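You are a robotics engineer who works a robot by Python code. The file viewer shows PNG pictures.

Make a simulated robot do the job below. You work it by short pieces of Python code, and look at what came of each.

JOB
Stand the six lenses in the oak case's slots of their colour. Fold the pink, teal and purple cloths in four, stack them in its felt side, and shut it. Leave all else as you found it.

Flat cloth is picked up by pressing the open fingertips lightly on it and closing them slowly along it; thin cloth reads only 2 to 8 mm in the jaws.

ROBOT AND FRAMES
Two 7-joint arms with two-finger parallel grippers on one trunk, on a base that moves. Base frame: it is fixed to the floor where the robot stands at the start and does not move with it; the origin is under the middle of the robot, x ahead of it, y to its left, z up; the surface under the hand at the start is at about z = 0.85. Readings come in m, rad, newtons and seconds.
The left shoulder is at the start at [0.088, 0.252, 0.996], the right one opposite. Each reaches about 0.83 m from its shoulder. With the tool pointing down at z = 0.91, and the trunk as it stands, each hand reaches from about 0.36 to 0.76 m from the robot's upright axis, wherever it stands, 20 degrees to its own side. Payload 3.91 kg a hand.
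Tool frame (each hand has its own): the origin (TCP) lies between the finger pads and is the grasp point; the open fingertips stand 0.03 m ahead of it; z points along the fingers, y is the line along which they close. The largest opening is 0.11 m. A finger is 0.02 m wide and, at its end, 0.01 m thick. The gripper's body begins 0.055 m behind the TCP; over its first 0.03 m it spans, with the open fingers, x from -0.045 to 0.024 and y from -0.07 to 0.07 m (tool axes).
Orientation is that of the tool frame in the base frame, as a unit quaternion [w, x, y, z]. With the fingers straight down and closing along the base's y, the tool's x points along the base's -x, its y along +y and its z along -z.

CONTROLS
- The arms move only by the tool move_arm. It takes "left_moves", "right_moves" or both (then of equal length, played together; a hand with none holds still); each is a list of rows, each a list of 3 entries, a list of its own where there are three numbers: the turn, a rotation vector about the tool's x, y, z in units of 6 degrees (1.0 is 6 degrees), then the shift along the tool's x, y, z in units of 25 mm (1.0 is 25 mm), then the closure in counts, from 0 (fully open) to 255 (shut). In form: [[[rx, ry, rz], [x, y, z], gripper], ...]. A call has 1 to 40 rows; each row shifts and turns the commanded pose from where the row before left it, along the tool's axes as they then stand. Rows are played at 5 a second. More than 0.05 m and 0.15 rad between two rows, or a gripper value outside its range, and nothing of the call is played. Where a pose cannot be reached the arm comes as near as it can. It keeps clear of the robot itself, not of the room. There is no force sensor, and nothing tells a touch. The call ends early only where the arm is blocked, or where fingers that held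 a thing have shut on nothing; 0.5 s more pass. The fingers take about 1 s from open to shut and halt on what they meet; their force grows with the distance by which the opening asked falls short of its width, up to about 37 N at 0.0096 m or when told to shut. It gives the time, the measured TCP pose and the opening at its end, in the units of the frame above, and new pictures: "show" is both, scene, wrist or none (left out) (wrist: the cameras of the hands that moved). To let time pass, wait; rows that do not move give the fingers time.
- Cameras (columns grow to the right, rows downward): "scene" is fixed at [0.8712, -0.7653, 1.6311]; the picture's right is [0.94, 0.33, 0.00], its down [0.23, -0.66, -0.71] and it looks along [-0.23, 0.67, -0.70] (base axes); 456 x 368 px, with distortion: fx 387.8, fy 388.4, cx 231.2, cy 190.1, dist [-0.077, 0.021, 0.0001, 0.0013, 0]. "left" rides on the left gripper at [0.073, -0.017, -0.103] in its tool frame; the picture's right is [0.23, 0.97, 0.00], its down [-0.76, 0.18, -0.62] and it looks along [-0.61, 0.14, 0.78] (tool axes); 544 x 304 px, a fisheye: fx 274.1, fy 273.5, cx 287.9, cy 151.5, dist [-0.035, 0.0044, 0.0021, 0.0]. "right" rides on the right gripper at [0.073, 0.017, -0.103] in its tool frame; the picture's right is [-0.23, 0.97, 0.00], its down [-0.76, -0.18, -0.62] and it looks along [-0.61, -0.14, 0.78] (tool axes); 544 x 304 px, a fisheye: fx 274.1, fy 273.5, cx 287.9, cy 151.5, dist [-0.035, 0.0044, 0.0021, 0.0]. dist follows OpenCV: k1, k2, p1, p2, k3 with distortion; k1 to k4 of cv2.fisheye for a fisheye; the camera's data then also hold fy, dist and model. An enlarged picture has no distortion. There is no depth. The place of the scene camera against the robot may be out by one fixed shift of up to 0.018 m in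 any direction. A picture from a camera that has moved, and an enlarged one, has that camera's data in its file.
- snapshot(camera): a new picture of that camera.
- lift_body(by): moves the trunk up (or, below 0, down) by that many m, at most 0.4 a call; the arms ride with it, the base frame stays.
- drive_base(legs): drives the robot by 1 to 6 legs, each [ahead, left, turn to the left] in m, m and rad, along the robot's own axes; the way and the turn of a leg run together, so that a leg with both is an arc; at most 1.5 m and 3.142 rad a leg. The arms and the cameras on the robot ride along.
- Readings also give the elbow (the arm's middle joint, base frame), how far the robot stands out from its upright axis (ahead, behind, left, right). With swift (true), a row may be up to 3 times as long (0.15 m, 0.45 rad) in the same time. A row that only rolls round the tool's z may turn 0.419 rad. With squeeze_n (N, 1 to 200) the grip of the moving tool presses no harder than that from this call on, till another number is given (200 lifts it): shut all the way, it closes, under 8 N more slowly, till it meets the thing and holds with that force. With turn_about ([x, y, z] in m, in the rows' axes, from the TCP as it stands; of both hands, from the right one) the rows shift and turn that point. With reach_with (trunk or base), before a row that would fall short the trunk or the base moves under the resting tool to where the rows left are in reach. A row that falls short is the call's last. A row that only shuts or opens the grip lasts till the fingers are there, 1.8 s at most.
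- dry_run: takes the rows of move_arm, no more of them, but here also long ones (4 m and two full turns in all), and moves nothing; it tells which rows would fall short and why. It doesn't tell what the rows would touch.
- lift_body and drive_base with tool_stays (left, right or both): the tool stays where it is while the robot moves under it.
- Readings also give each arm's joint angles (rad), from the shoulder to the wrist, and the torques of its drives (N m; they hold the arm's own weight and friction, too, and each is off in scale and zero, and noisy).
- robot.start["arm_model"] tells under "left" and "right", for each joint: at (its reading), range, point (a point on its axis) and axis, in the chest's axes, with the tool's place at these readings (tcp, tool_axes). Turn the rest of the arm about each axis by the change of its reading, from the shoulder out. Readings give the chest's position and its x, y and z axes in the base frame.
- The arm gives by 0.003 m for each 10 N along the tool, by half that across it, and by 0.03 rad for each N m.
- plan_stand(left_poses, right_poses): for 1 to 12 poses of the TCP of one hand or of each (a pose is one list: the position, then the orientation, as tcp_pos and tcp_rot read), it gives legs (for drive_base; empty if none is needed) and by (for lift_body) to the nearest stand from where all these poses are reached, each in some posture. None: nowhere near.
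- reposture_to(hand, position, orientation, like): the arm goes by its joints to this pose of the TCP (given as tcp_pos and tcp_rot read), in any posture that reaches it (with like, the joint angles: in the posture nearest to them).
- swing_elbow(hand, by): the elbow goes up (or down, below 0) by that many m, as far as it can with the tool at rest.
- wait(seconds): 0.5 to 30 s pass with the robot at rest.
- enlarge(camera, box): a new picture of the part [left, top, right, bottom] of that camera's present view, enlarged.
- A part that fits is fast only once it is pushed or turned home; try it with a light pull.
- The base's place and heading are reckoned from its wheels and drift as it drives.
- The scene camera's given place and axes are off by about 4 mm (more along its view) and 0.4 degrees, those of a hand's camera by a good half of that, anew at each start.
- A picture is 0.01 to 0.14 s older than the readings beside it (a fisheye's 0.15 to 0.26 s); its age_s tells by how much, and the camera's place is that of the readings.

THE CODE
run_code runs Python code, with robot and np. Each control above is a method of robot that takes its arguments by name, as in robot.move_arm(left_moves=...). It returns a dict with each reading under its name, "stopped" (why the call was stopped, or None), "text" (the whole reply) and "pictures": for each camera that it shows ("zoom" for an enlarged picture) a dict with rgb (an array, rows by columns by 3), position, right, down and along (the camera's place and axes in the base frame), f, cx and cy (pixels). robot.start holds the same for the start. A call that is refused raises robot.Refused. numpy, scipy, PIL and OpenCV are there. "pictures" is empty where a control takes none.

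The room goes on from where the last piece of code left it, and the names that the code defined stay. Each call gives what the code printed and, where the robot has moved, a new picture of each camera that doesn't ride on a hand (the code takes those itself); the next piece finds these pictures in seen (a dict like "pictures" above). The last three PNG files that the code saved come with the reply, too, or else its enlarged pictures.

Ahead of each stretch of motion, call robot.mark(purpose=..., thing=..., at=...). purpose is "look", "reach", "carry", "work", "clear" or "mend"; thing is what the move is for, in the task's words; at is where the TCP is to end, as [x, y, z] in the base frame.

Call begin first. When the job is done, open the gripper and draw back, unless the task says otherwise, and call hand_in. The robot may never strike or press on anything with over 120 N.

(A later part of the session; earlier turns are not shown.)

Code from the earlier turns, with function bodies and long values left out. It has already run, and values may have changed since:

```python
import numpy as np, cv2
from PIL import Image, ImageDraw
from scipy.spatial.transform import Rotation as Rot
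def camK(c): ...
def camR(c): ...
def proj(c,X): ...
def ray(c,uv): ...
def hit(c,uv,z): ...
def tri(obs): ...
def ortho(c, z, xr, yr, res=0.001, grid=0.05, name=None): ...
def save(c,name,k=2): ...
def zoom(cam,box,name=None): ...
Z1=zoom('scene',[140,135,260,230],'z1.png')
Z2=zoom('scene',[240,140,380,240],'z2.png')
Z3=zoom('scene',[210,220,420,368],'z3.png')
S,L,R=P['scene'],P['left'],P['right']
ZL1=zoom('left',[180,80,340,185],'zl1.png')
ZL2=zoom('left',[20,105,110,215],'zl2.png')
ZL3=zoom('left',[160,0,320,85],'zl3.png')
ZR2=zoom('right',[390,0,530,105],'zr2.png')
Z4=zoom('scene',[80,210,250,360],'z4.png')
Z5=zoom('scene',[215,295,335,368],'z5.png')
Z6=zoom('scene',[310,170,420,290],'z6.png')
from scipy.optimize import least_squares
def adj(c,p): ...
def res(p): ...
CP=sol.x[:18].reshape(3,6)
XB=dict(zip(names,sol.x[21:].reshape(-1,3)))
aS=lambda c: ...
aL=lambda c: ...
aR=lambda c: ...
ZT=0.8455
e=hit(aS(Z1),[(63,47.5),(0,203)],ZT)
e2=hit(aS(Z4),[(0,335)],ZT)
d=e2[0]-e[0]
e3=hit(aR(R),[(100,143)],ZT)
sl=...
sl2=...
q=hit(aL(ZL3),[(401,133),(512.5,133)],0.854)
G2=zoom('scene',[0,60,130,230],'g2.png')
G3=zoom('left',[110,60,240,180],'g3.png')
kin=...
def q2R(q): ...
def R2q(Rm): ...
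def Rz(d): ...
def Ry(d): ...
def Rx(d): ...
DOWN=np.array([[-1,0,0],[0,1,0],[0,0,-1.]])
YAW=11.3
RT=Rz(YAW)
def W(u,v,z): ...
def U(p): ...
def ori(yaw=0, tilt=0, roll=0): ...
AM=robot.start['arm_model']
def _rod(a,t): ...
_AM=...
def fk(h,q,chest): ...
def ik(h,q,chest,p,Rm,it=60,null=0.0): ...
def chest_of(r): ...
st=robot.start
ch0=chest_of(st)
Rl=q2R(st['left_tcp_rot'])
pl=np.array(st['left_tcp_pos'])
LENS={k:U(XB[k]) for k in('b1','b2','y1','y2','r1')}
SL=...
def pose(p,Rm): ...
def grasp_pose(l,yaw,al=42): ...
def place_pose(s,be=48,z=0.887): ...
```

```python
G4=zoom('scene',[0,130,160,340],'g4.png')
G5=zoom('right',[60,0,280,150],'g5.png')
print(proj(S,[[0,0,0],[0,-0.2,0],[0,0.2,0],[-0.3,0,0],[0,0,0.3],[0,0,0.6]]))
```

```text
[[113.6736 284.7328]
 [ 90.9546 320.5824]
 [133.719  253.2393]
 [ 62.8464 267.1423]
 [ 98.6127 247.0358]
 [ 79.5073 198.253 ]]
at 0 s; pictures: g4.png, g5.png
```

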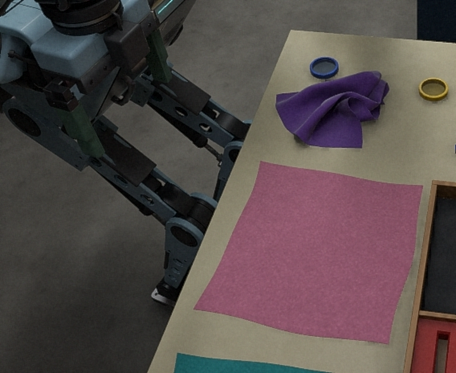

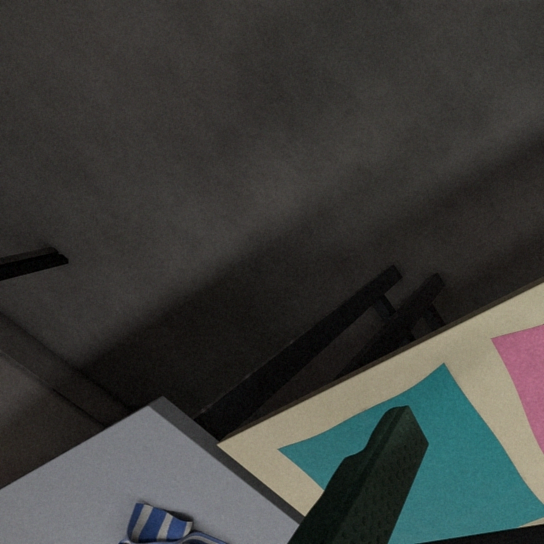

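```python
def hity(c,uv,y):
    r=ray(c,uv); t=(y-c['position'][1])/r[:,1]; return c['position']+r*t[:,None]
print('chest strip',hity(aS(G2),[(235,135),(218,222)],0),'knee',hity(aS(G4),[(185,232)],-0.11))
print('bar',U(hit(aR(G5),[(66,260),(0,272),(398,270),(440,278)],0.0)))
def chest_at(ub,vb,yaw=0,ch=ch0):
    Rb=Rz(YAW+yaw); return W(ub,vb,0)+Rb@ch[0],Rb@ch[1]
rng=np.random.default_rng(0)
def sols(h,chest,p,Rm,n=25):
    out=[]; lo,hi=_AM[h]['rng'].T
    for i in range(n):
        q,e,el,mg=ik(h,rng.uniform(lo,hi),chest,p,Rm,it=80,null=0.15)
        if e<1e-3 and not any(np.abs(q-o[0]).max()<0.5 for o in out): out.append((q,U(el),mg))
    return out
ch=chest_at(0.09,-0.55)
for k,yw in(('r2',15),('r1',25),('b2',15),('y1',30),('b1',60)):
    print(k)
    for q,el,mg in sols('left',ch,*grasp_pose(LENS[k],yw)): print('  ',q.round(2),el.round(2),round(mg,2))
for k in('B2','R1','R2'):
    print(k)
    for q,el,mg in sols('left',ch,*place_pose(SL[k])): print('  ',q.round(2),el.round(2),round(mg,2))
```

```text
chest strip [[0.1978 0.     0.9733]
 [0.1183 0.     0.7966]] knee [[ 0.0813 -0.11    0.347 ]]
bar [[-0.0731 -1.7938  0.    ]
 [-0.1321 -2.0011 -0.    ]
 [ 0.3337 -0.9572  0.    ]
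 [ 0.4012 -0.8601  0.    ]]
r2
   [ 2.02  0.53 -1.09  0.96 -2.36  1.2  -2.49] [ 0.48 -0.15  0.96] 0.5
   [ 2.47 -0.29  2.13  0.96 -1.76 -0.66 -0.46] [ 0.5  -0.37  1.07] 0.11
   [ 1.88  0.43 -0.7   0.96  0.51 -1.3   0.51] [ 0.48 -0.18  0.92] 0.7
   [ 2.45  0.52 -2.07  0.96 -1.72  0.84 -2.28] [ 0.47 -0.15  1.06] 0.49
   [ 2.4   0.54 -1.95  0.96  1.34 -0.89  0.85] [ 0.47 -0.15  1.05] 0.57
   [ 2.48 -0.28  2.14  0.96  1.37  0.66  2.68] [ 0.5  -0.37  1.07] 0.12
r1
   [ 2.45 -0.07  2.07  0.92  1.4   0.68  2.66] [ 0.51 -0.29  1.07] 0.33
   [-0.93  2.38  1.62  0.92  1.09 -1.03  0.71] [ 0.44 -0.09  1.  ] 0.19
   [ 1.82  0.56 -0.46  0.92  0.41 -1.31  0.39] [ 0.46 -0.13  0.91] 0.7
   [-0.53  2.53  0.6   0.92  1.79 -0.66  0.78] [ 0.45 -0.12  1.09] 0.03
   [ 1.77  0.28  0.17  0.92 -0.11 -1.35  0.08] [ 0.48 -0.2   0.89] 0.65
   [ 2.41  0.74 -1.98  0.92  1.37 -0.88  0.78] [ 0.44 -0.09  1.04] 0.55
   [ 2.03 -0.08  1.11  0.92  2.22  1.12  2.79] [ 0.51 -0.3   0.95] 0.21
   [ 2.45  0.73 -2.05  0.92 -1.73  0.85 -2.36] [ 0.44 -0.1   1.05] 0.51
   [ 2.29 -0.12  1.7   0.92 -1.4  -0.86 -0.48] [ 0.51 -0.31  1.02] 0.28
b2
   [ 1.34 -0.32  0.32  2.06 -0.49 -1.86 -0.31] [ 0.41 -0.39  0.78] 0.08
   [ 2.55  1.01 -1.94  2.06 -2.17  1.26 -1.7 ] [ 0.37 -0.03  1.06] 0.42
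   [ 1.3   0.37 -0.17  2.06  0.2  -1.98  0.47] [ 0.4  -0.18  0.77] 0.03
   [ 2.49  1.02 -1.86  2.06  0.96 -1.29  1.42] [ 0.37 -0.03  1.05] 0.45
   [ 1.38 -0.4   0.39  2.06  2.58  1.81  2.75] [ 0.41 -0.42  0.79] 0.0
   [-0.61  2.13  1.23  2.06 -2.17  1.27 -1.71] [ 0.37 -0.03  1.05] 0.44
   [ 1.67  0.92 -0.85  2.06  0.72 -1.67  1.08] [ 0.38 -0.05  0.9 ] 0.34
y1
   [ 0.28  2.4  -0.    2.21  1.02 -0.76  1.9 ] [ 0.29 -0.07  1.22] 0.16
   [ 2.61  1.38 -1.95  2.21 -2.22  1.4  -1.72] [0.27 0.02 1.02] 0.3
   [ 0.19  2.03  0.3   2.21 -2.13  1.1  -1.51] [ 0.27 -0.    1.12] 0.3
   [-0.8   1.75  1.49  2.21  0.91 -1.44  1.38] [0.27 0.02 1.01] 0.3
   [ 1.23  1.16 -0.36  2.21  0.73 -1.73  1.12] [0.28 0.   0.89] 0.28
   [ 1.28  1.21 -0.44  2.21 -2.38  1.69 -1.98] [0.28 0.01 0.91] 0.3
   [ 1.46 -0.33  0.67  2.21 -0.64 -1.83 -0.56] [ 0.43 -0.39  0.8 ] 0.07
b1
B2
   [ 2.51 -0.23 -2.    1.01 -1.9   1.07  1.43] [ 0.49 -0.4   1.08] 0.17
   [ 2.19 -0.18 -1.44  1.01 -2.43  1.36  1.22] [ 0.5  -0.39  1.  ] 0.22
   [ 2.25 -0.17 -1.55  1.01  0.82 -1.31 -1.86] [ 0.5  -0.39  1.01] 0.23
R1
   [ 2.6   0.13 -1.89  1.82  1.05 -1.35 -1.32] [ 0.49 -0.28  1.12] 0.37
   [ 1.31 -0.4  -0.57  1.82  2.7   1.88  0.42] [ 0.39 -0.44  0.78] 0.0
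   [ 2.19  0.17 -1.47  1.82 -2.4   1.69  1.55] [ 0.51 -0.27  1.  ] 0.32
R2
   [ 1.63 -0.3  -0.91  1.57 -0.05 -1.9  -2.22] [ 0.45 -0.42  0.84] 0.1
at 0 s; pictures: none, as the robot has not moved
```

```python
mv = r'''
from scipy.interpolate import CubicSpline, PchipInterpolator
from scipy.spatial.transform import Slerp, RotationSpline
ST={'r':robot.start}
GR={'left':0,'right':0}
def cnt(w): return int(round(np.clip((0.11-w)/0.11*255,0,255)))
def cur(h):
    r=ST['r']; return np.array(r[h+'_tcp_pos']),q2R(r[h+'_tcp_rot'])
def dense(wps,n=400,smooth=True):
    # wps: list of (p,R,g); returns dense samples with parameter s in waypoint index
    k=len(wps); P_=np.array([w[0] for w in wps]); Rr=Rot.from_matrix(np.array([w[1] for w in wps])); G=np.array([w[2] for w in wps],float)
    return P_,Rr,G
def plan(tracks,v=0.04,w=0.13,vend=None,vstart=None,acc=0.012,knots=None):
    """tracks: dict hand -> list of (p,R,g) of equal length (first = start). v: max m/row (scalar or per segment)."""
    hs=list(tracks); k=len(tracks[hs[0]]); D={h:dense(tracks[h]) for h in hs}
    vs=np.broadcast_to(np.array(v,float),(k-1,))
    seg=np.array([max(max(np.linalg.norm(D[h][0][i+1]-D[h][0][i]),(D[h][1][i].inv()*D[h][1][i+1]).magnitude()*0.2,1e-3) for h in hs) for i in range(k-1)])
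    T=np.r_[0,np.cumsum(seg)]; t=np.linspace(0,T[-1],1500)
    F={h:(PchipInterpolator(T,U(D[h][0])),Slerp(T,D[h][1])) for h in hs}
    idx=np.clip(np.searchsorted(T,t[:-1],side='right')-1,0,k-2)
    dl=np.zeros(len(t)-1); da=dl.copy()
    for h in hs:
        dl=np.maximum(dl,np.linalg.norm(np.diff(F[h][0](t),axis=0),axis=1)); r=F[h][1](t); da=np.maximum(da,(r[:-1].inv()*r[1:]).magnitude())
    ds=np.maximum(np.maximum(dl,da*0.25),1e-9)
    vm=np.minimum(ds/np.maximum(dl,1e-12)*vs[idx],ds/np.maximum(da,1e-12)*w); vm=np.minimum(vm,0.05)
    vm[0]=min(vm[0],vstart or 0.008); vm[-1]=min(vm[-1],vend or 0.005)
    for i in range(1,len(vm)): vm[i]=min(vm[i],np.sqrt(vm[i-1]**2+2*acc*ds[i]))
    for i in range(len(vm)-2,-1,-1): vm[i]=min(vm[i],np.sqrt(vm[i+1]**2+2*acc*ds[i]))
    tau=np.r_[0,np.cumsum(ds/vm)]; n=max(1,int(np.ceil(tau[-1]))); tt=np.interp(np.linspace(0,tau[-1],n+1),tau,t)
    return {h:[(RT@p,Rm,int(round(g))) for p,Rm,g in zip(F[h][0](tt),F[h][1](tt).as_matrix(),np.interp(tt,T,D[h][2]))] for h in hs}
def cat(*ps):
    return {h:ps[0][h]+sum((p[h][1:] for p in ps[1:]),[]) for h in ps[0]}
def hold(pl,n=1,g=None):
    return {h:pl[h]+[(pl[h][-1][0],pl[h][-1][1],pl[h][-1][2] if g is None else (g[h] if isinstance(g,dict) else g))]*n for h in pl}
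def torows(path):
    out=[]
    for (p0,R0,_),(p1,R1,g) in zip(path[:-1],path[1:]):
        out.append([[float(a) for a in np.degrees(Rot.from_matrix(R0.T@R1).as_rotvec())/6],[float(a) for a in R0.T@(p1-p0)/0.025],int(g)])
    return out
def here(h): p,Rm=cur(h); return (p,Rm,GR[h])
def sim(pl,chest=None,q0=None,null=0.03,show=True):
    out={}
    for h in pl:
        q=np.array(q0[h] if q0 else ST['r'][h+'_joint angles']); c=chest or chest_of(ST['r']); rec=[]
        for p,Rm,g in pl[h][1:]:
            q,e,el,mg=ik(h,q,c,p,Rm,it=20,null=null); rec.append((e,el[2],mg))
        rec=np.array(rec); out[h]=q
        if show: print(h,'n',len(rec),'maxerr',rec[:,0].max().round(4),'min elbow z',rec[:,1].min().round(3),'min margin',rec[:,2].min().round(2),'q',q.round(2))
    return out
def dry(pl):
    n=len(next(iter(pl.values())))-1
    ii=list(range(n+1)) if n<=40 else sorted(set(np.round(np.linspace(0,n,41)).astype(int)))
    r=robot.dry_run(**{h+'_moves':torows([pl[h][i] for i in ii]) for h in pl}); print('DRY',n,'rows:',r['text']); return r
def tell(r,hs=('left','right')):
    for h in hs: print(h,'uvz',U(r[h+'_tcp_pos']),'w',r[h+'_grip_width'],'elbow',U(r[h+'_elbow']).round(2),'q',np.round(r[h+'_joint angles'],2))
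    print('t',r['t'],'stopped',r['stopped'])
def go(pl,show=None,**kw):
    rows={h:torows(pl[h]) for h in pl}; n=len(next(iter(rows.values())))
    m=int(np.ceil(n/40)); cuts=np.round(np.linspace(0,n,m+1)).astype(int)
    for a,b in zip(cuts[:-1],cuts[1:]):
        k=dict(kw)
        if show and b==n: k['show']=show
        r=robot.move_arm(**{h+'_moves':rows[h][a:b] for h in rows},**k); ST['r']=r
        for h in rows: GR[h]=rows[h][b-1][2]
        if r['stopped']: print(r['text']); break
    tell(r,list(pl))
    for h in pl:
        p,Rm=cur(h); print(' err',h,U(p-pl[h][-1][0]),np.degrees(Rot.from_matrix(Rm@pl[h][-1][1].T).as_rotvec()).round(2))
    return r
def mark(purpose,thing,at): robot.mark(purpose=purpose,thing=thing,at=[float(a) for a in at])
'''
open('mv.py','w').write(mv); exec(mv)
AL,BE=38,50
def lens_in_tool(al=AL,s=0.0015,clear=0.001):
    a=np.radians(al); return np.array([0.01,0,0.03])+(0.00475-clear)*np.array([-np.sin(a),0,-np.cos(a)])+s*np.array([-np.cos(a),0,np.sin(a)])
LT=lens_in_tool()
def gpose(l,yaw,dz=0,al=AL,zt=None):
    Rm=ori(yaw,al,0); return W(l[0],l[1],(zt or ZT)+0.00475+dz)-Rm@lens_in_tool(al),Rm
def ppose(s,z=0.887,be=BE,lt=None):
    Rm=ori(0,be,180); return W(s[0],s[1],z)-Rm@(LT if lt is None else lt),Rm
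for yw in(-60,-75,-90):
    p,Rm=gpose(LENS['b1'],yw); pre=p-Rm[:,2]*0.03+np.array([0,0,0.035])
    pl=plan({'left':[here('left'),(pre,Rm,cnt(0.075)),(p,Rm,cnt(0.075))]})
    sim(pl); dry(pl)
print('purple peak',tri([(aL(ZL3),(52,120)),(aR(ZR2),(110,342)),(aS(Z1),(70,277))]),tri([(aL(ZL3),(355,387)),(aS(Z1),(258,140)),(aR(ZR2),(335,376))]))
```

```text
left n 12 maxerr 0.0 min elbow z 1.01 min margin 0.09 q [ 2.23  0.57 -1.5   2.36 -2.04  1.24 -2.12]
DRY 12 rows: every row is in reach
left n 14 maxerr 0.0 min elbow z 0.978 min margin 0.08 q [ 2.11  0.63 -1.38  2.3  -1.89  1.16 -2.54]
DRY 14 rows: every row is in reach
left n 16 maxerr 0.0 min elbow z 0.927 min margin 0.03 q [ 1.92  0.61 -1.16  2.21 -1.73  1.25 -2.97]
DRY 16 rows: every row is in reach
purple peak (array([ 0.4688, -0.1711,  0.8669]), [0.0066, 0.009, 0.0051]) (array([ 0.5398, -0.0174,  0.8862]), [0.005, 0.005, 0.0065])
at 0 s; pictures: scene
```

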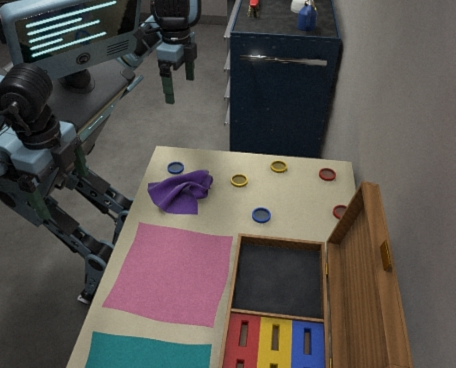

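```python
p,Rm=gpose(LENS['b1'],-68); pre=p-Rm[:,2]*0.02+np.array([0,0,0.03])
mark('reach','blue lens',p)
pl=plan({'left':[here('left'),(pre,Rm,cnt(0.072))]})
r=go(pl,show='both')
def zoom_at(cam,X,size=0.1,name=None,c=None):
    c=c or robot.snapshot(camera=cam)['pictures'][cam]
    uv=proj(c,X)[0]; d=np.linalg.norm(np.array(X)-c['position']); hw=max(size/2/d*c['f'],25); H,Wd=c['rgb'].shape[:2]
    box=[int(max(0,uv[0]-hw)),int(max(0,uv[1]-hw)),int(min(Wd,uv[0]+hw)),int(min(H,uv[1]+hw))]
    return zoom(cam,box,name)
save(r['pictures']['left'],'a.png')
A=zoom_at('left',XB['b1'],0.11,'b.png')
```

```text
left uvz [ 0.4146 -0.0595  0.9215] w 0.072 elbow [0.44 0.35 1.05] q [ 2.37  0.65 -1.47  2.34 -1.8   1.13 -2.32]
t 2.9 stopped None
 err left [-0.0005 -0.0003 -0.0006] [-0.15 -0.11  0.1 ]
at 3 s; pictures: scene, a.png, b.png
```

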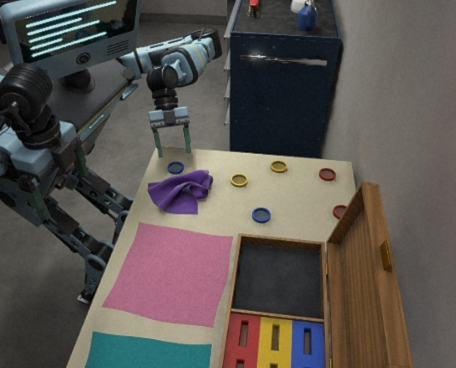

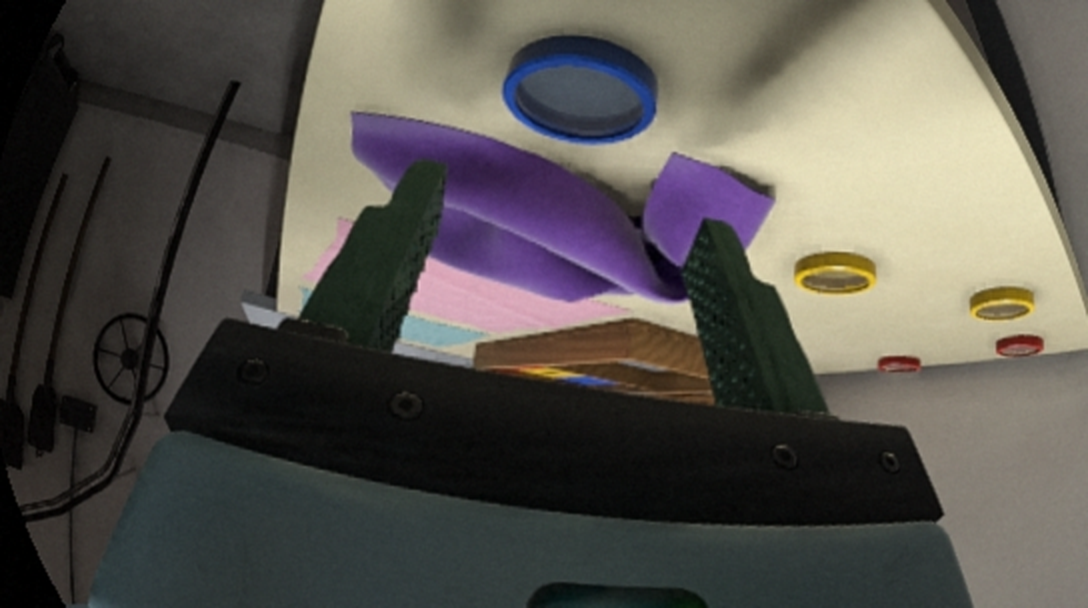

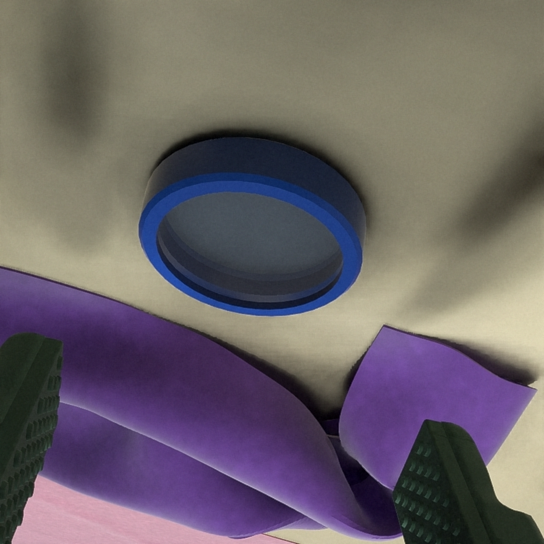

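```python
vis = r'''
def cmask(rgb,col):
    f=rgb.astype(float); r,g,b=f[...,0],f[...,1],f[...,2]; s=r+g+b+15
    if col=='b': return ((b-r)/s>0.16)&((g-r)/s>0.02)
    if col=='y': return ((r-b)/s>0.25)&((g-b)/s>0.15)
    if col=='r': return ((r-g)/s>0.2)&((r-b)/s>0.2)
def cyl(X,n,Rr=0.025,h=0.010,ch=0.001):
    n=np.array(n,float); n/=np.linalg.norm(n); a=np.cross(n,[0.3,0.5,0.1]); a/=np.linalg.norm(a); b=np.cross(n,a)
    t=np.linspace(0,2*np.pi,120,endpoint=False); ring=np.outer(np.cos(t),a)+np.outer(np.sin(t),b)
    return np.concatenate([X+ring*rr+n*zz for rr,zz in((Rr-ch,h/2),(Rr,h/2-ch),(Rr,-h/2+ch),(Rr-ch,-h/2))])
DIRS=np.stack([np.cos(np.linspace(0,2*np.pi,48,endpoint=False)),np.sin(np.linspace(0,2*np.pi,48,endpoint=False))],1)
def fitlens(c,col,X0,name=None,h=0.010,n=(0,0,1),freeh=False):
    m=cv2.morphologyEx(cmask(cv2.GaussianBlur(c['rgb'],(3,3),0),col).astype('u1'),cv2.MORPH_OPEN,np.ones((3,3)))
    nl,lab,stt,cen=cv2.connectedComponentsWithStats(m); u0=proj(c,X0)[0]
    rad=0.025/np.linalg.norm(X0-c['position'])*c['f']
    cand=[i for i in range(1,nl) if np.linalg.norm(cen[i]-u0)<rad*1.2 and stt[i,4]>60]
    yy,xx=np.nonzero(np.isin(lab,cand)); sup=(np.stack([xx,yy],1)@DIRS.T).max(0)+0.3
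    f=lambda p:(proj(c,cyl(p[:3],n,h=p[3] if freeh else h))@DIRS.T).max(0)-sup
    so=least_squares(f,np.r_[X0,h] if freeh else X0,loss='soft_l1',x_scale=0.001)
    if name:
        im=np.ascontiguousarray(c['rgb'].copy())
        for u in proj(c,cyl(so.x[:3],n,h=so.x[3] if freeh else h)): cv2.circle(im,(int(round(u[0])),int(round(u[1]))),0,(255,255,255))
        Image.fromarray(im).save(name)
    return so.x,float(np.sqrt(np.mean(so.fun**2)))
'''
open('vis.py','w').write(vis); exec(vis)
x,e=fitlens(A,'b',XB['b1']-[0,0,0.004],'b.png',freeh=True); print(U(x[:3]),x[3],e)
print('tri with start views',tri([(aL(ZL3),(456.5,133)),(A,proj(A,x[:3]+[0,0,x[3]/2])[0])]))
p,Rm=cur('left'); w=ST['r']['left_grip_width']
print(proj(A,[p+Rm@np.array(a) for a in[(0.01,-w/2,0.03),(-0.01,-w/2,0.03),(0.01,w/2,0.03),(-0.01,w/2,0.03)]]))
F1=zoom('left',[185,70,245,130],'f1.png'); F2=zoom('left',[325,95,385,155],'f2.png')
print(proj(F1,[p+Rm@np.array(a) for a in[(0.01,-w/2,0.03),(-0.01,-w/2,0.03)]]),proj(F2,[p+Rm@np.array(a) for a in[(0.01,w/2,0.03),(-0.01,w/2,0.03)]]),F1['f'])
```

```text
[ 0.4222 -0.0874  0.8481] 0.01073183953700314 4.159155181505443
tri with start views (array([0.4301, 0.0016, 0.8565]), [0.002, 0.002])
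[[ 68.3185 341.6962]
 [ 60.2567 432.3465]
 [429.8299 418.5679]
 [395.1103 497.7496]]
[[368.0084 146.3595]
 [346.0801 392.9294]] [[251.5233 153.6514]
 [157.0857 369.0266]] 2029.4
at 3 s; pictures: b.png, f1.png, f2.png
```

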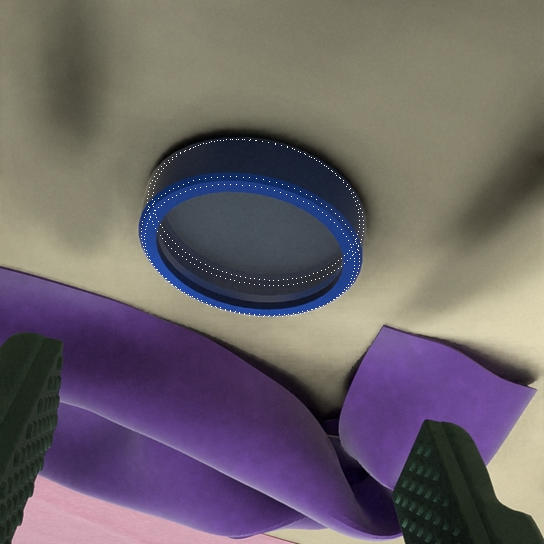

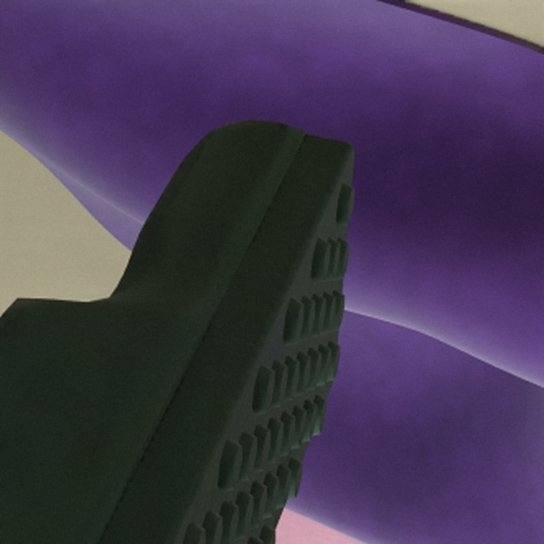

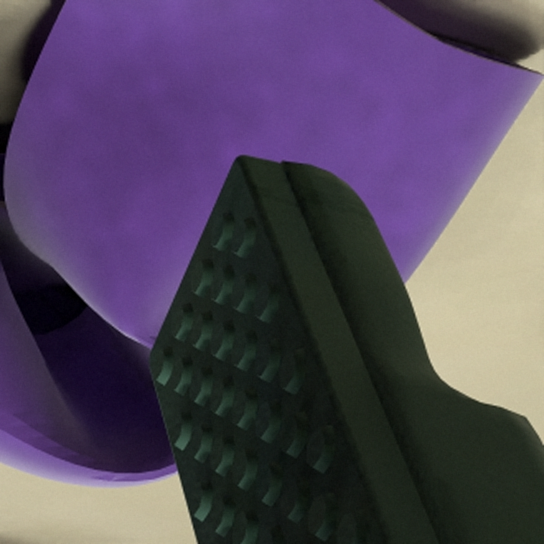

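```python
def cmask(rgb,col):
    f=rgb.astype(float); r,g,b=f[...,0],f[...,1],f[...,2]; s=r+g+b+15
    if col=='b': return ((b-r)/s>0.045)&((g-r)/s>0.0)
    if col=='y': return ((r-b)/s>0.2)&((g-b)/s>0.13)
    if col=='r': return ((r-g)/s>0.12)&((r-b)/s>0.14)
x,e=fitlens(A,'b',XB['b1']-[0,0,0.004],'b.png',freeh=True); print(U(x[:3]),x[3],e)
im=Image.open('b.png').crop((120,110,390,340)).resize((1080,920),Image.NEAREST); im.save('b.png')
x2,e=fitlens(aL(ZL3),'b',XB['b1']-[0,0,0.004],'c.png',h=x[3]); print(U(x2[:3]),e)
print(U(tri([(aL(ZL3),proj(aL(ZL3),x2[:3])[0]),(A,proj(A,x[:3])[0])])[0]))
```

```text
[ 0.4213 -0.0857  0.8492] 0.011198812680684091 1.8692882815074845
[ 0.4252 -0.0823  0.8515] 0.3943409094429241
[ 0.423  -0.0834  0.8504]
at 3 s; pictures: b.png, c.png
```

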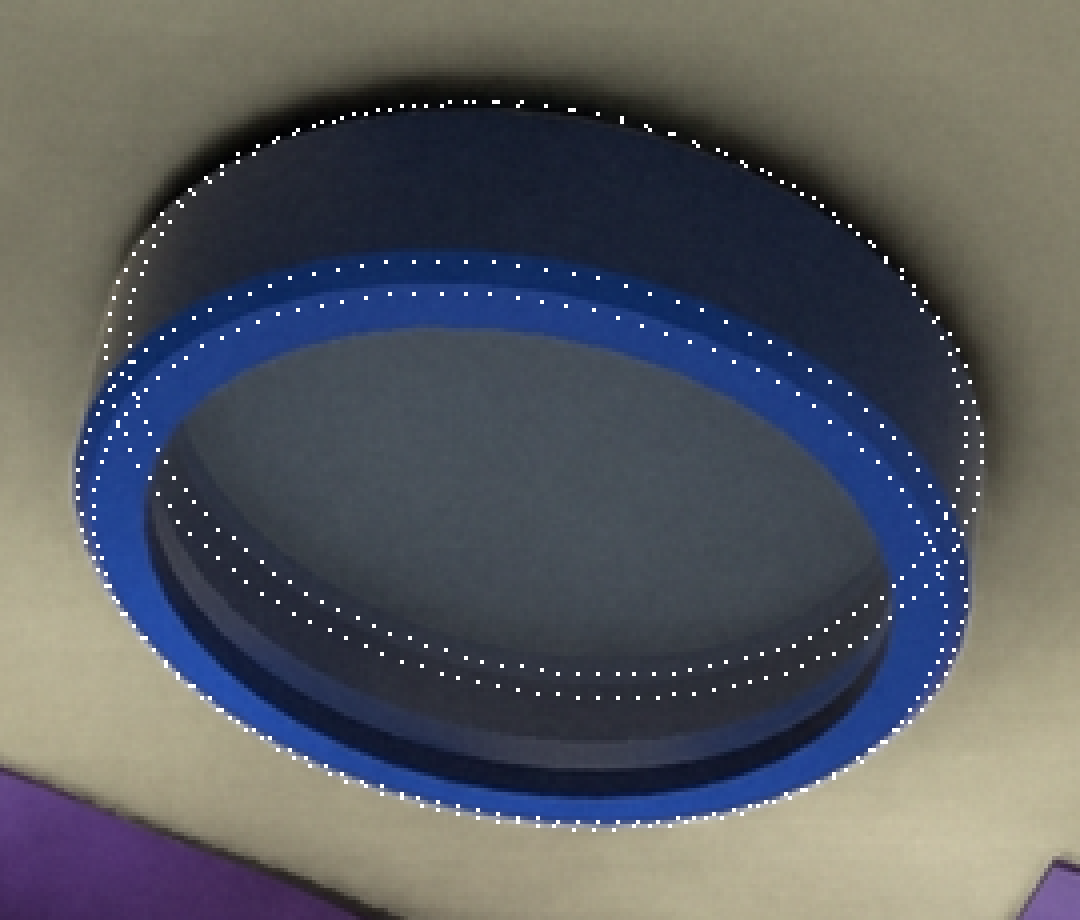

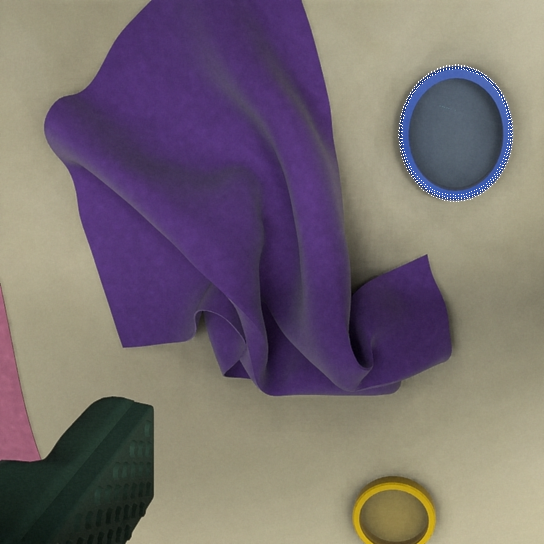

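```python
HL=0.011
def lens_in_tool(al=AL,s=0.001,clear=0.0012):
    a=np.radians(al); return np.array([0.01,0,0.03])+(HL/2-clear)*np.array([-np.sin(a),0,-np.cos(a)])+s*np.array([-np.cos(a),0,np.sin(a)])
LT=lens_in_tool(); print(LT)
def gpose(l,yaw,al=AL):
    Rm=ori(yaw,al,0); return W(*l)-Rm@lens_in_tool(al),Rm
p,Rm=gpose((0.4219,-0.0850,0.8496),-68)
g=GR['left']
pl=plan({'left':[here('left'),(p+[0,0,0.015]-Rm[:,2]*0.003,Rm,g),(p,Rm,g)]},v=0.015,vend=0.003)
pl=hold(pl,1,255)
r=go(pl,squeeze_n=18,show='wrist'); print(r['left_joint torques'])
A2=zoom_at('left',p+Rm@LT,0.1,'b.png')
```

```text
[0.0066 0.     0.0272]
left uvz [ 0.417  -0.0744  0.8771] w 0.0488 elbow [0.45 0.33 1.02] q [ 2.28  0.6  -1.54  2.33 -1.96  1.1  -2.29]
t 5.5 stopped None
 err left [-0.0005 -0.0001  0.002 ] [-0.25 -0.22 -0.16]
[12.89, -1.43, 4.87, 0.48, 0.04, 0.23, 0.1]
at 6 s; pictures: scene, b.png
```

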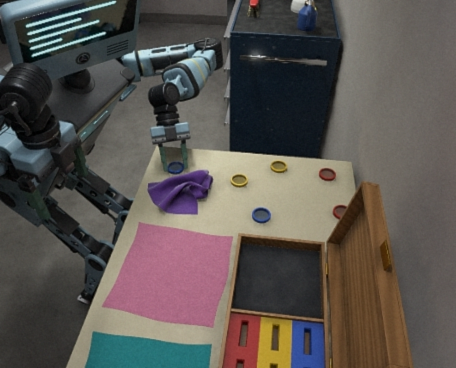

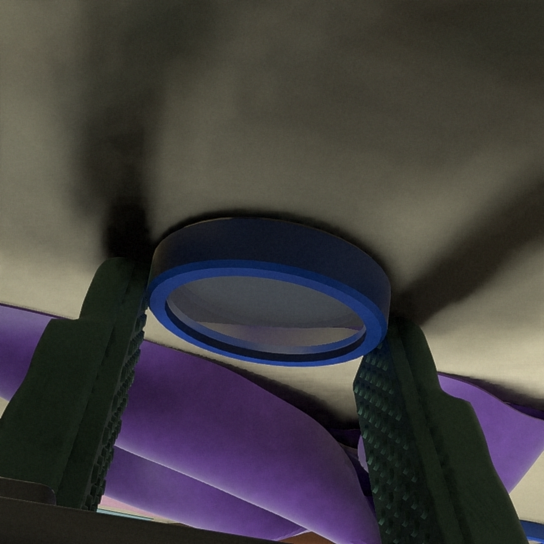

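```python
p1,R1=cur('left')
def fit_pts(c,uv,X0,n,rad,free_r=False):
    # fit a circle of known normal to picked edge pixels
    n=np.array(n,float); rs=ray(c,uv)
    def f(p):
        t=((p[:3]-c['position'])@n)/(rs@n); Q=c['position']+rs*t[:,None]; return (np.linalg.norm(Q-p[:3],axis=1)-rad)*1000
    so=least_squares(f,X0,x_scale=0.001); return so.x,np.sqrt(np.mean(so.fun**2))
def inner_edge(c,X,n,col):
    # bright top ring: inner and outer edge along radial lines
    n=np.array(n,float); a=np.cross(n,[0.3,0.5,0.1]); a/=np.linalg.norm(a); b=np.cross(n,a); out=[]
    img=cv2.GaussianBlur(c['rgb'].astype('f4'),(0,0),0.8)
    sig={'b':img[...,2]-img[...,0],'y':img[...,0]-img[...,2],'r':img[...,0]-img[...,1]}[col]
    rr=np.linspace(0.016,0.026,120)
    for t in np.linspace(0,2*np.pi,60,endpoint=False):
        uv=proj(c,X+np.outer(rr,np.cos(t)*a+np.sin(t)*b)).astype('f4'); s=cv2.remap(sig,uv[None,:,0],uv[None,:,1],cv2.INTER_LINEAR)[0]
        i=np.argmax(np.gradient(cv2.GaussianBlur(s[None],(0,0),2)[0])); out.append(uv[i])
    return np.array(out)
for c,X0 in((A,W(0.4213,-0.0857,0.8545)),(A2,None)):
    if X0 is None:
        x,e=fitlens(A2,'b',p1+R1@LT,'b.png',h=HL); print('sil',U(x),e,R1.T@(x-p1)); X0=x+[0,0,0.0055]
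    for _ in range(2):
        uv=inner_edge(c,X0,(0,0,1),'b'); X0,e=fit_pts(c,uv,X0,(0,0,1),0.021)
    print(U(X0),e)
    if c is A: oA=(A,proj(A,X0)[0])
    else: oB=(A2,proj(A2,X0)[0])
t_,e=tri([oA,oB]); print(U(t_),e)
print('corner',U(p1+R1@np.array([0.01,0,0.03])))
```

```text
[ 0.4209 -0.0848  0.8551] 0.05247565725158017
sil [ 0.4121 -0.0618  0.8679] 20.301402600820104 [ 0.0162  0.0001 -0.0012]
[ 0.4127 -0.0612  0.8734] 2.8945818748260423
[ 0.4078 -0.056   0.8762] [0.0016, 0.0016]
corner [ 0.421  -0.0843  0.8474]
at 6 s; pictures: b.png
```

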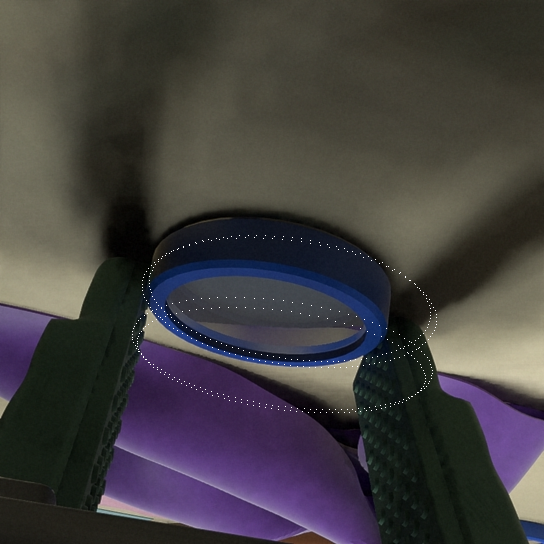

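```python
def fit_pts(c,uv,X0,n,rad):
    n=np.array(n,float); rs=ray(c,uv)
    def f(p):
        t=((p[:3]-c['position'])@n)/(rs@n); Q=c['position']+rs*t[:,None]; return (np.linalg.norm(Q-p[:3],axis=1)-rad)*1000
    so=least_squares(f,X0,x_scale=0.001,loss='cauchy',f_scale=0.3); return so.x,float(np.median(np.abs(so.fun)))
def ringfit(c,X0,col,n=(0,0,1),name=None):
    for _ in range(3):
        uv=inner_edge(c,X0,n,col); X0,e=fit_pts(c,uv,X0,n,0.021)
    if name:
        im=np.ascontiguousarray(c['rgb'].copy())
        for u in uv: cv2.circle(im,(int(round(u[0])),int(round(u[1]))),1,(0,255,0))
        for u in proj(c,cyl(X0-np.array(n)*HL/2,n,h=HL)): cv2.circle(im,(int(round(u[0])),int(round(u[1]))),0,(255,255,255))
        Image.fromarray(im).save(name)
    return X0,e
X0,e=ringfit(A2,W(0.4209,-0.0848,0.8551),'b',name='b.png'); print(U(X0),e,'in tool',R1.T@(X0-[0,0,HL/2]-p1))
t_,e=tri([oA,(A2,proj(A2,X0)[0])]); print(U(t_),e)
```

```text
[ 0.4205 -0.0842  0.8558] 0.045375387835114994 in tool [ 0.0084 -0.0005  0.0275]
[ 0.4201 -0.0835  0.8561] [0.0001, 0.0001]
at 6 s; pictures: b.png
```

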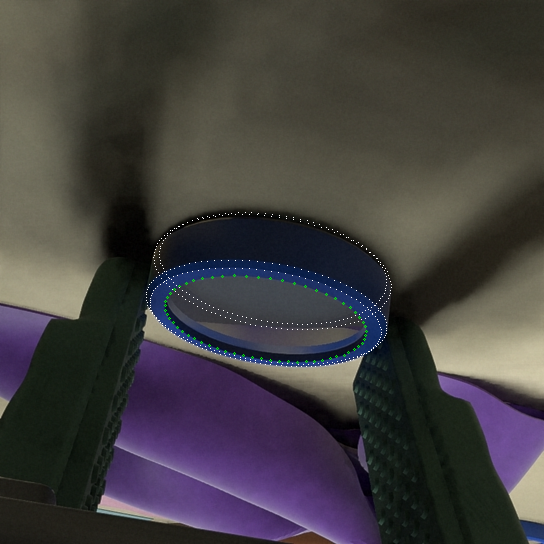

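```python
HL=0.010; ZT=0.8458
def sst(x): x=np.clip(x,0,1); return x*x*(3-2*x)
def bez(P_,t):
    P_=[np.array(p,float) for p in P_]
    while len(P_)>1: P_=[(1-t)*a+t*b for a,b in zip(P_[:-1],P_[1:])]
    return P_[0]
def arc(ctrl,o0,o1,g0,g1=None,n=24,t0=0.08,t1=0.95,gt=(0.2,0.7)):
    g1=g0 if g1 is None else g1; out=[]
    for t in np.linspace(0,1,n+1):
        s=np.clip((t-t0)/(t1-t0),0,1); s=0.5*s+0.5*sst(s)
        out.append((bez(ctrl,t),ori(*((1-s)*np.array(o0,float)+s*np.array(o1,float))),g0+(g1-g0)*np.clip((t-gt[0])/(gt[1]-gt[0]),0,1)))
    return out
UP=np.array([0,0,1.])
def transfer(l,yaw,s):
    p,Rm=gpose((l[0],l[1],0.8508),yaw); q,Rq=ppose(s,0.925)
    return arc([p,p+UP*0.16,q+UP*0.08-Rq[:,2]*0.05,q],(yaw,AL,0),(0,BE,-180),255)
order=[('b2','B1',30),('y2','Y2',40),('y1','Y1',50),('r2','R2',20),('r1','R1',35)]
for ub,vb,yb in[(0.09,-0.55,0),(0.10,-0.60,0),(0.12,-0.62,0),(0.12,-0.58,0)]:
    ch=chest_at(ub,vb,yb); print(ub,vb,yb)
    q,e,el,mg=ik('left',[2.5,-0.2,-2,1,-1.9,1.07,1.43],ch,*ppose(SL['B2']),null=0.05); print(' B2',round(e,4),q.round(2))
    for k,s,yw in order:
        w=transfer(LENS[k],yw,SL[s]); q0,e,el,mg=ik('left',[2.45,0.6,-1.9,1.5,-1.9,1.0,-1.8],ch,w[0][0],w[0][1],null=0.05)
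        print(' ',k,round(e,4),q0.round(2),end=' -> '); sim({'left':w},ch,{'left':q0})
```

```text
0.09 -0.55 0
 B2 0.0 [ 2.49 -0.21 -1.97  1.04 -1.97  1.09  1.47]
  b2 0.0 [ 2.55  0.9  -1.91  1.97 -2.07  1.44 -1.5 ] -> left n 24 maxerr 0.0 min elbow z 1.046 min margin 0.38 q [ 2.35  0.09 -1.59  1.32 -2.26  1.33  1.32]
  y2 0.0 [ 2.53  1.12 -1.93  1.6  -2.06  1.27 -1.88] -> left n 24 maxerr 0.0 min elbow z 1.044 min margin 0.31 q [ 2.39 -0.09 -1.61  1.33 -2.24  1.45  1.48]
  y1 0.0001 [ 2.59  1.21 -1.93  2.1  -2.1   1.62 -1.41] -> left n 24 maxerr 0.0 min elbow z 1.044 min margin 0.19 q [ 2.35  0.16 -1.56  1.59 -2.29  1.49  1.47]
  r2 0.0 [ 2.38  0.48 -1.91  0.84 -1.76  1.   -2.31] -> left n 24 maxerr 0.0 min elbow z 1.05 min margin 0.33 q [ 2.47 -0.07 -1.65  1.57 -2.17  1.54  1.67]
  r1 0.0 [ 2.38  0.64 -1.92  0.77 -1.78  1.03 -2.28] -> left n 24 maxerr 0.0 min elbow z 1.045 min margin 0.38 q [ 2.44  0.18 -1.63  1.82 -2.21  1.57  1.66]
0.1 -0.6 0
 B2 0.0 [ 2.56 -0.06 -2.02  1.29 -2.    1.08  1.57]
  b2 0.0 [ 2.55  1.04 -1.91  2.   -2.09  1.41 -1.61] -> left n 24 maxerr 0.0 min elbow z 1.039 min margin 0.38 q [ 2.33  0.25 -1.56  1.49 -2.29  1.36  1.32]
  y2 0.0001 [ 2.53  1.2  -1.92  1.54 -2.05  1.21 -2.  ] -> left n 24 maxerr 0.0 min elbow z 1.037 min margin 0.33 q [ 2.38  0.07 -1.59  1.54 -2.26  1.49  1.51]
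  y1 0.0 [ 2.58  1.35 -1.9   2.08 -2.14  1.58 -1.55] -> left n 24 maxerr 0.0 min elbow z 1.028 min margin 0.19 q [ 2.31  0.31 -1.52  1.76 -2.31  1.53  1.45]
  r2 0.0001 [ 2.39  0.58 -1.91  0.87 -1.74  0.97 -2.38] -> left n 24 maxerr 0.0 min elbow z 1.049 min margin 0.38 q [ 2.46  0.08 -1.64  1.76 -2.19  1.58  1.7 ]
  r1 0.0001 [ 2.37  0.68 -1.92  0.69 -1.72  0.99 -2.42] -> left n 24 maxerr 0.0 min elbow z 1.042 min margin 0.37 q [ 2.43  0.33 -1.61  1.98 -2.23  1.59  1.65]
0.12 -0.62 0
 B2 0.0 [ 2.6   0.02 -2.02  1.44 -2.04  1.1   1.65]
  b2 0.0 [ 2.56  1.13 -1.91  2.06 -2.1   1.42 -1.64] -> left n 24 maxerr 0.0 min elbow z 1.037 min margin 0.36 q [ 2.32  0.33 -1.54  1.63 -2.3   1.41  1.35]
  y2 0.0 [ 2.53  1.28 -1.9   1.58 -2.06  1.21 -2.04] -> left n 24 maxerr 0.0 min elbow z 1.03 min margin 0.3 q [ 2.38  0.14 -1.58  1.68 -2.27  1.54  1.55]
  y1 0.0 [ 2.59  1.44 -1.89  2.12 -2.16  1.58 -1.61] -> left n 24 maxerr 0.0 min elbow z 1.018 min margin 0.18 q [ 2.3   0.38 -1.5   1.87 -2.32  1.57  1.47]
  r2 0.0 [ 2.41  0.68 -1.91  1.   -1.78  0.98 -2.34] -> left n 24 maxerr 0.0 min elbow z 1.052 min margin 0.35 q [ 2.47  0.14 -1.64  1.88 -2.18  1.62  1.75]
  r1 0.0001 [ 2.39  0.78 -1.92  0.81 -1.76  0.99 -2.39] -> left n 24 maxerr 0.0 min elbow z 1.044 min margin 0.34 q [ 2.43  0.39 -1.6   2.09 -2.22  1.62  1.68]
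0.12 -0.58 0
 B2 0.0 [ 2.57 -0.09 -2.    1.31 -2.01  1.12  1.62]
  b2 0.0 [ 2.56  1.03 -1.91  2.08 -2.09  1.46 -1.53] -> left n 24 maxerr 0.0 min elbow z 1.044 min margin 0.34 q [ 2.34  0.21 -1.57  1.54 -2.28  1.41  1.38]
  y2 0.0001 [ 2.54  1.24 -1.92  1.67 -2.08  1.27 -1.93] -> left n 24 maxerr 0.0 min elbow z 1.035 min margin 0.29 q [ 2.39  0.02 -1.6   1.55 -2.25  1.53  1.56]
  y1 0.0 [ 2.59  1.36 -1.9   2.18 -2.14  1.63 -1.49] -> left n 24 maxerr 0.0 min elbow z 1.028 min margin 0.15 q [ 2.33  0.26 -1.53  1.78 -2.3   1.57  1.51]
  r2 0.0 [ 2.42  0.63 -1.91  1.06 -1.82  1.01 -2.24] -> left n 24 maxerr 0.0 min elbow z 1.055 min margin 0.35 q [ 2.48  0.02 -1.64  1.76 -2.16  1.61  1.75]
  r1 0.0002 [ 2.42  0.78 -1.93  0.95 -1.83  1.03 -2.24] -> left n 24 maxerr 0.0 min elbow z 1.048 min margin 0.33 q [ 2.45  0.27 -1.62  1.99 -2.2   1.63  1.72]
at 6 s; pictures: none, as the robot has not moved
```

```python
p1,R1=cur('left')
# carrying pose, in the robot's present axes (heading 0): 0.58 ahead, 0.05 right
pc=np.array([0.58,-0.05,1.0])
w=arc([p1,p1+UP*0.17,pc+np.array([-0.03,0.02,0.04]),pc],(-68,AL,0),(-YAW,BE,-180),255,t0=0.1,t1=1.0)
w[0]=here('left')
pl=plan({'left':w},w=0.145); sim(pl); dry(pl)
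cz=[(p+Rm@np.array([0.073,-0.017,-0.103])).round(2) for p,Rm,g in pl['left'][::3]]; print(cz)
```

```text
left n 31 maxerr 0.0 min elbow z 1.028 min margin 0.19 q [ 2.49  0.1  -1.51  1.66 -2.15  1.62  1.53]
DRY 31 rows: every row is in reach
[array([0.34, 0.1 , 0.91]), array([0.34, 0.09, 0.98]), array([0.34, 0.06, 1.02]), array([0.35, 0.02, 1.05]), array([ 0.37, -0.02,  1.08]), array([ 0.4 , -0.05,  1.1 ]), array([ 0.44, -0.06,  1.12]), array([ 0.48, -0.07,  1.13]), array([ 0.51, -0.06,  1.14]), array([ 0.53, -0.05,  1.14]), array([ 0.55, -0.03,  1.12])]
at 6 s; pictures: scene
```

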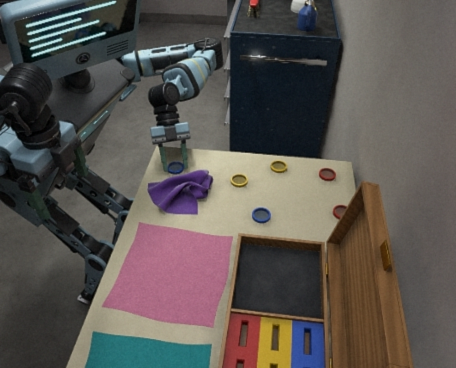

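```python
mark('carry','blue lens',ppose(SL['B2'])[0])
r=go(pl,show='wrist'); save(r['pictures']['left'],'a.png')
if r['left_grip_width']>0.045 and not r['stopped']:
    def drive_to(ub,vb,yaw=0,**kw):
        x,y,th=ST['r']['robot x, y, heading']; d=W(ub,vb,0)[:2]-[x,y]; dth=np.radians(YAW+yaw)-th
        db=Rz(-np.degrees(th+dth/2))[:2,:2]@d*((dth/2)/np.sin(dth/2) if abs(dth)>1e-4 else 1)
        r=robot.drive_base(legs=[[float(db[0]),float(db[1]),float(dth)]],**kw); ST['r']=r
        b=r['robot x, y, heading']; print('base',U([b[0],b[1],0]),np.degrees(b[2])-YAW,'stopped',r['stopped']); return r
    r=drive_to(0.10,-0.59); print(r['text'])
    c=robot.snapshot(camera='left')['pictures']['left']; save(c,'b.png')
    c=robot.snapshot(camera='right')['pictures']['right']; save(c,'c.png')
```

```text
left uvz [ 0.5605 -0.1624  0.9973] w 0.0488 elbow [0.46 0.16 1.05] q [ 2.32  0.08 -1.34  1.66 -2.31  1.75  1.42]
t 12.2 stopped None
 err left [ 0.0016  0.0003 -0.0027] [ 0.41  0.46 -0.06]
base [ 0.0969 -0.5898  0.    ] -0.5856892310536068 stopped None
t: 17.8
left_tcp_pos: [0.7932, -0.5017, 0.9973]
left_tcp_rot: [-0.042, 0.904, 0.083, 0.417]
left_grip_width: 0.0488
left_joint angles: [2.316, 0.079, -1.344, 1.656, -2.311, 1.747, 1.417]
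left_joint torques: [17.49, 0.57, 8.22, 1.7, -0.67, -0.29, 0.14]
left_elbow: [0.577, -0.2391, 1.048]
right_tcp_pos: [0.681, -0.8657, 1.1298]
right_tcp_rot: [-0.003, -0.09, 0.996, -0.001]
right_grip_width: 0.1099
right_joint angles: [0.606, 2.363, 0.401, 1.691, 2.417, -1.745, 0.38]
right_joint torques: [9.05, 10.85, 5.04, -5.53, -0.03, -0.15, -0.08]
right_elbow: [0.4179, -1.008, 1.2451]
trunk travel left (down, up): [-0.26, 0.255]
robot x, y, heading: [0.2106, -0.5594, 0.187]
stands out: [0.61, 0.32, 0.32, 0.56]
chest position: [0.2826, -0.5473, 1.0122]
chest axes: [[0.7981, 0.1498, -0.5836], [-0.1848, 0.9828, -0.0004], [0.5735, 0.1082, 0.812]]
at 18 s; pictures: scene, a.png, b.png, c.png
```

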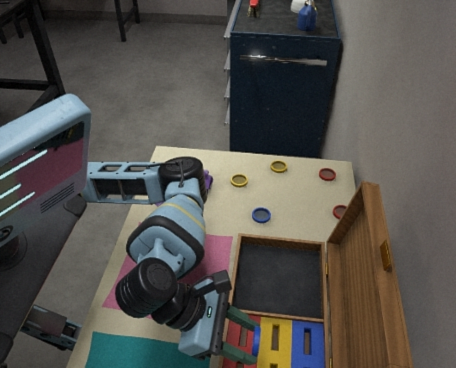

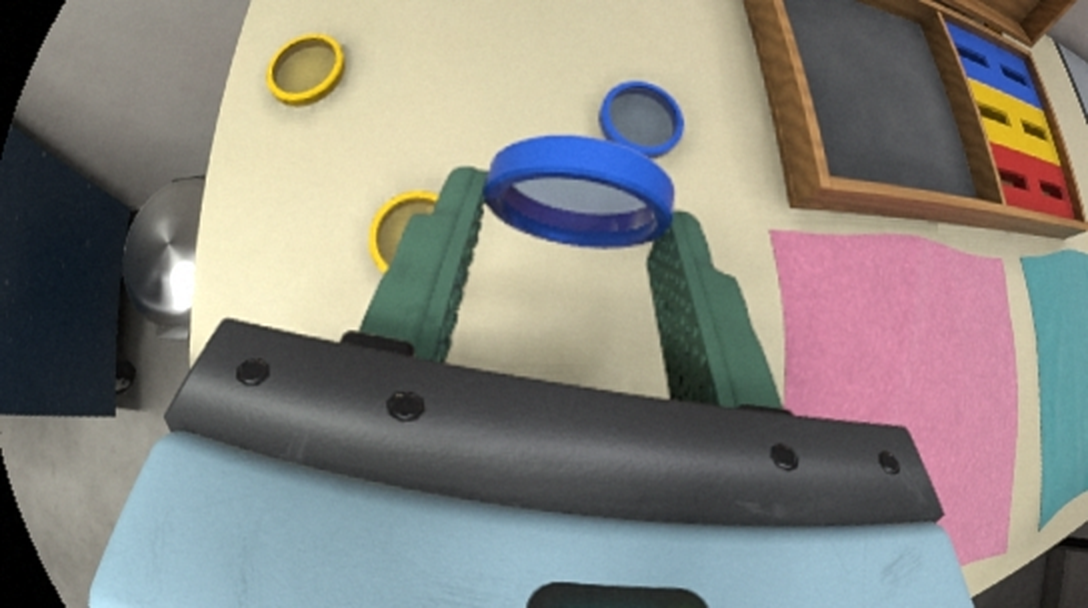

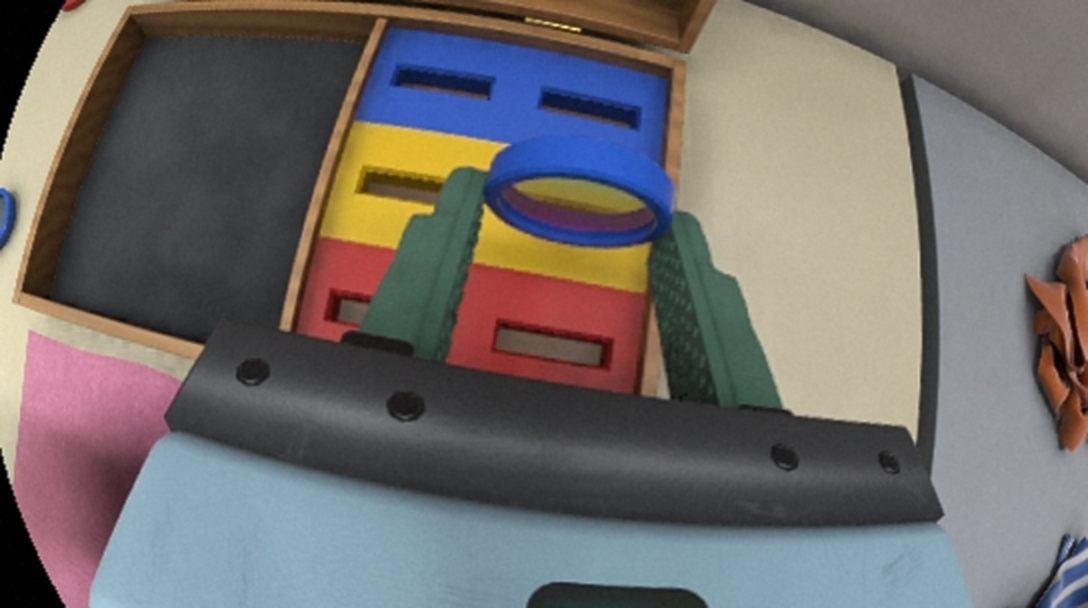

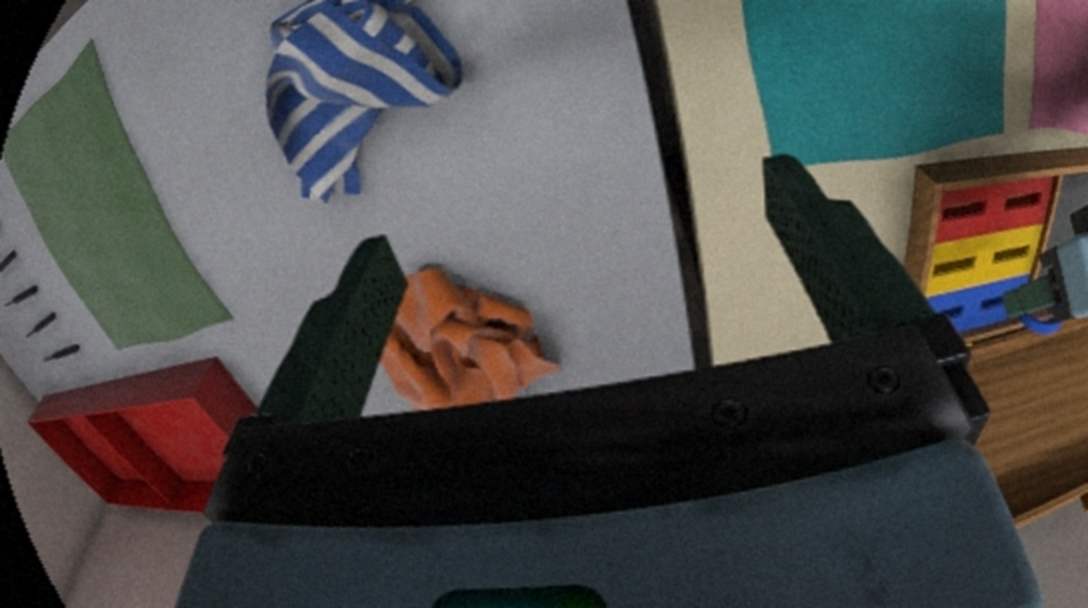

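```python
B1=zoom('left',[175,10,345,120],'a.png')
B2=zoom('left',[140,100,345,205],'b.png')
p1,R1=cur('left')
nT=np.array([-np.sin(np.radians(AL)),0,-np.cos(np.radians(AL))])
def held(c,col,lt,name=None):
    p1,R1=cur('left'); n=R1@nT
    X0,e=ringfit(c,p1+R1@lt+n*HL/2,col,n=n,name=name)
    # free the normal too
    uv=inner_edge(c,X0,n,col); rs=ray(c,uv)
    def f(p):
        nn=Rot.from_rotvec(R1@np.array([p[3],p[4],0])).apply(n); t=((p[:3]-c['position'])@nn)/(rs@nn); Q=c['position']+rs*t[:,None]; return (np.linalg.norm(Q-p[:3],axis=1)-0.021)*1000
    so=least_squares(f,np.r_[X0,0,0],x_scale=[.001]*3+[.01]*2,loss='cauchy',f_scale=0.3); nn=Rot.from_rotvec(R1@np.array([so.x[3],so.x[4],0])).apply(n)
    lt=R1.T@(so.x[:3]-nn*HL/2-p1); print('lens in tool',lt,'normal uvz',U(nn),'res',np.median(np.abs(so.fun)).round(3)); return lt,R1.T@nn
B3=zoom('left',[230,50,350,140])
lt,nt=held(B3,'b',np.array([0.0081,-0.0005,0.0271]),'c.png')
```

```text
lens in tool [0.0025 0.0004 0.039 ] normal uvz [-0.9995  0.0043 -0.0306] res 0.131
at 18 s; pictures: a.png, b.png, c.png
```

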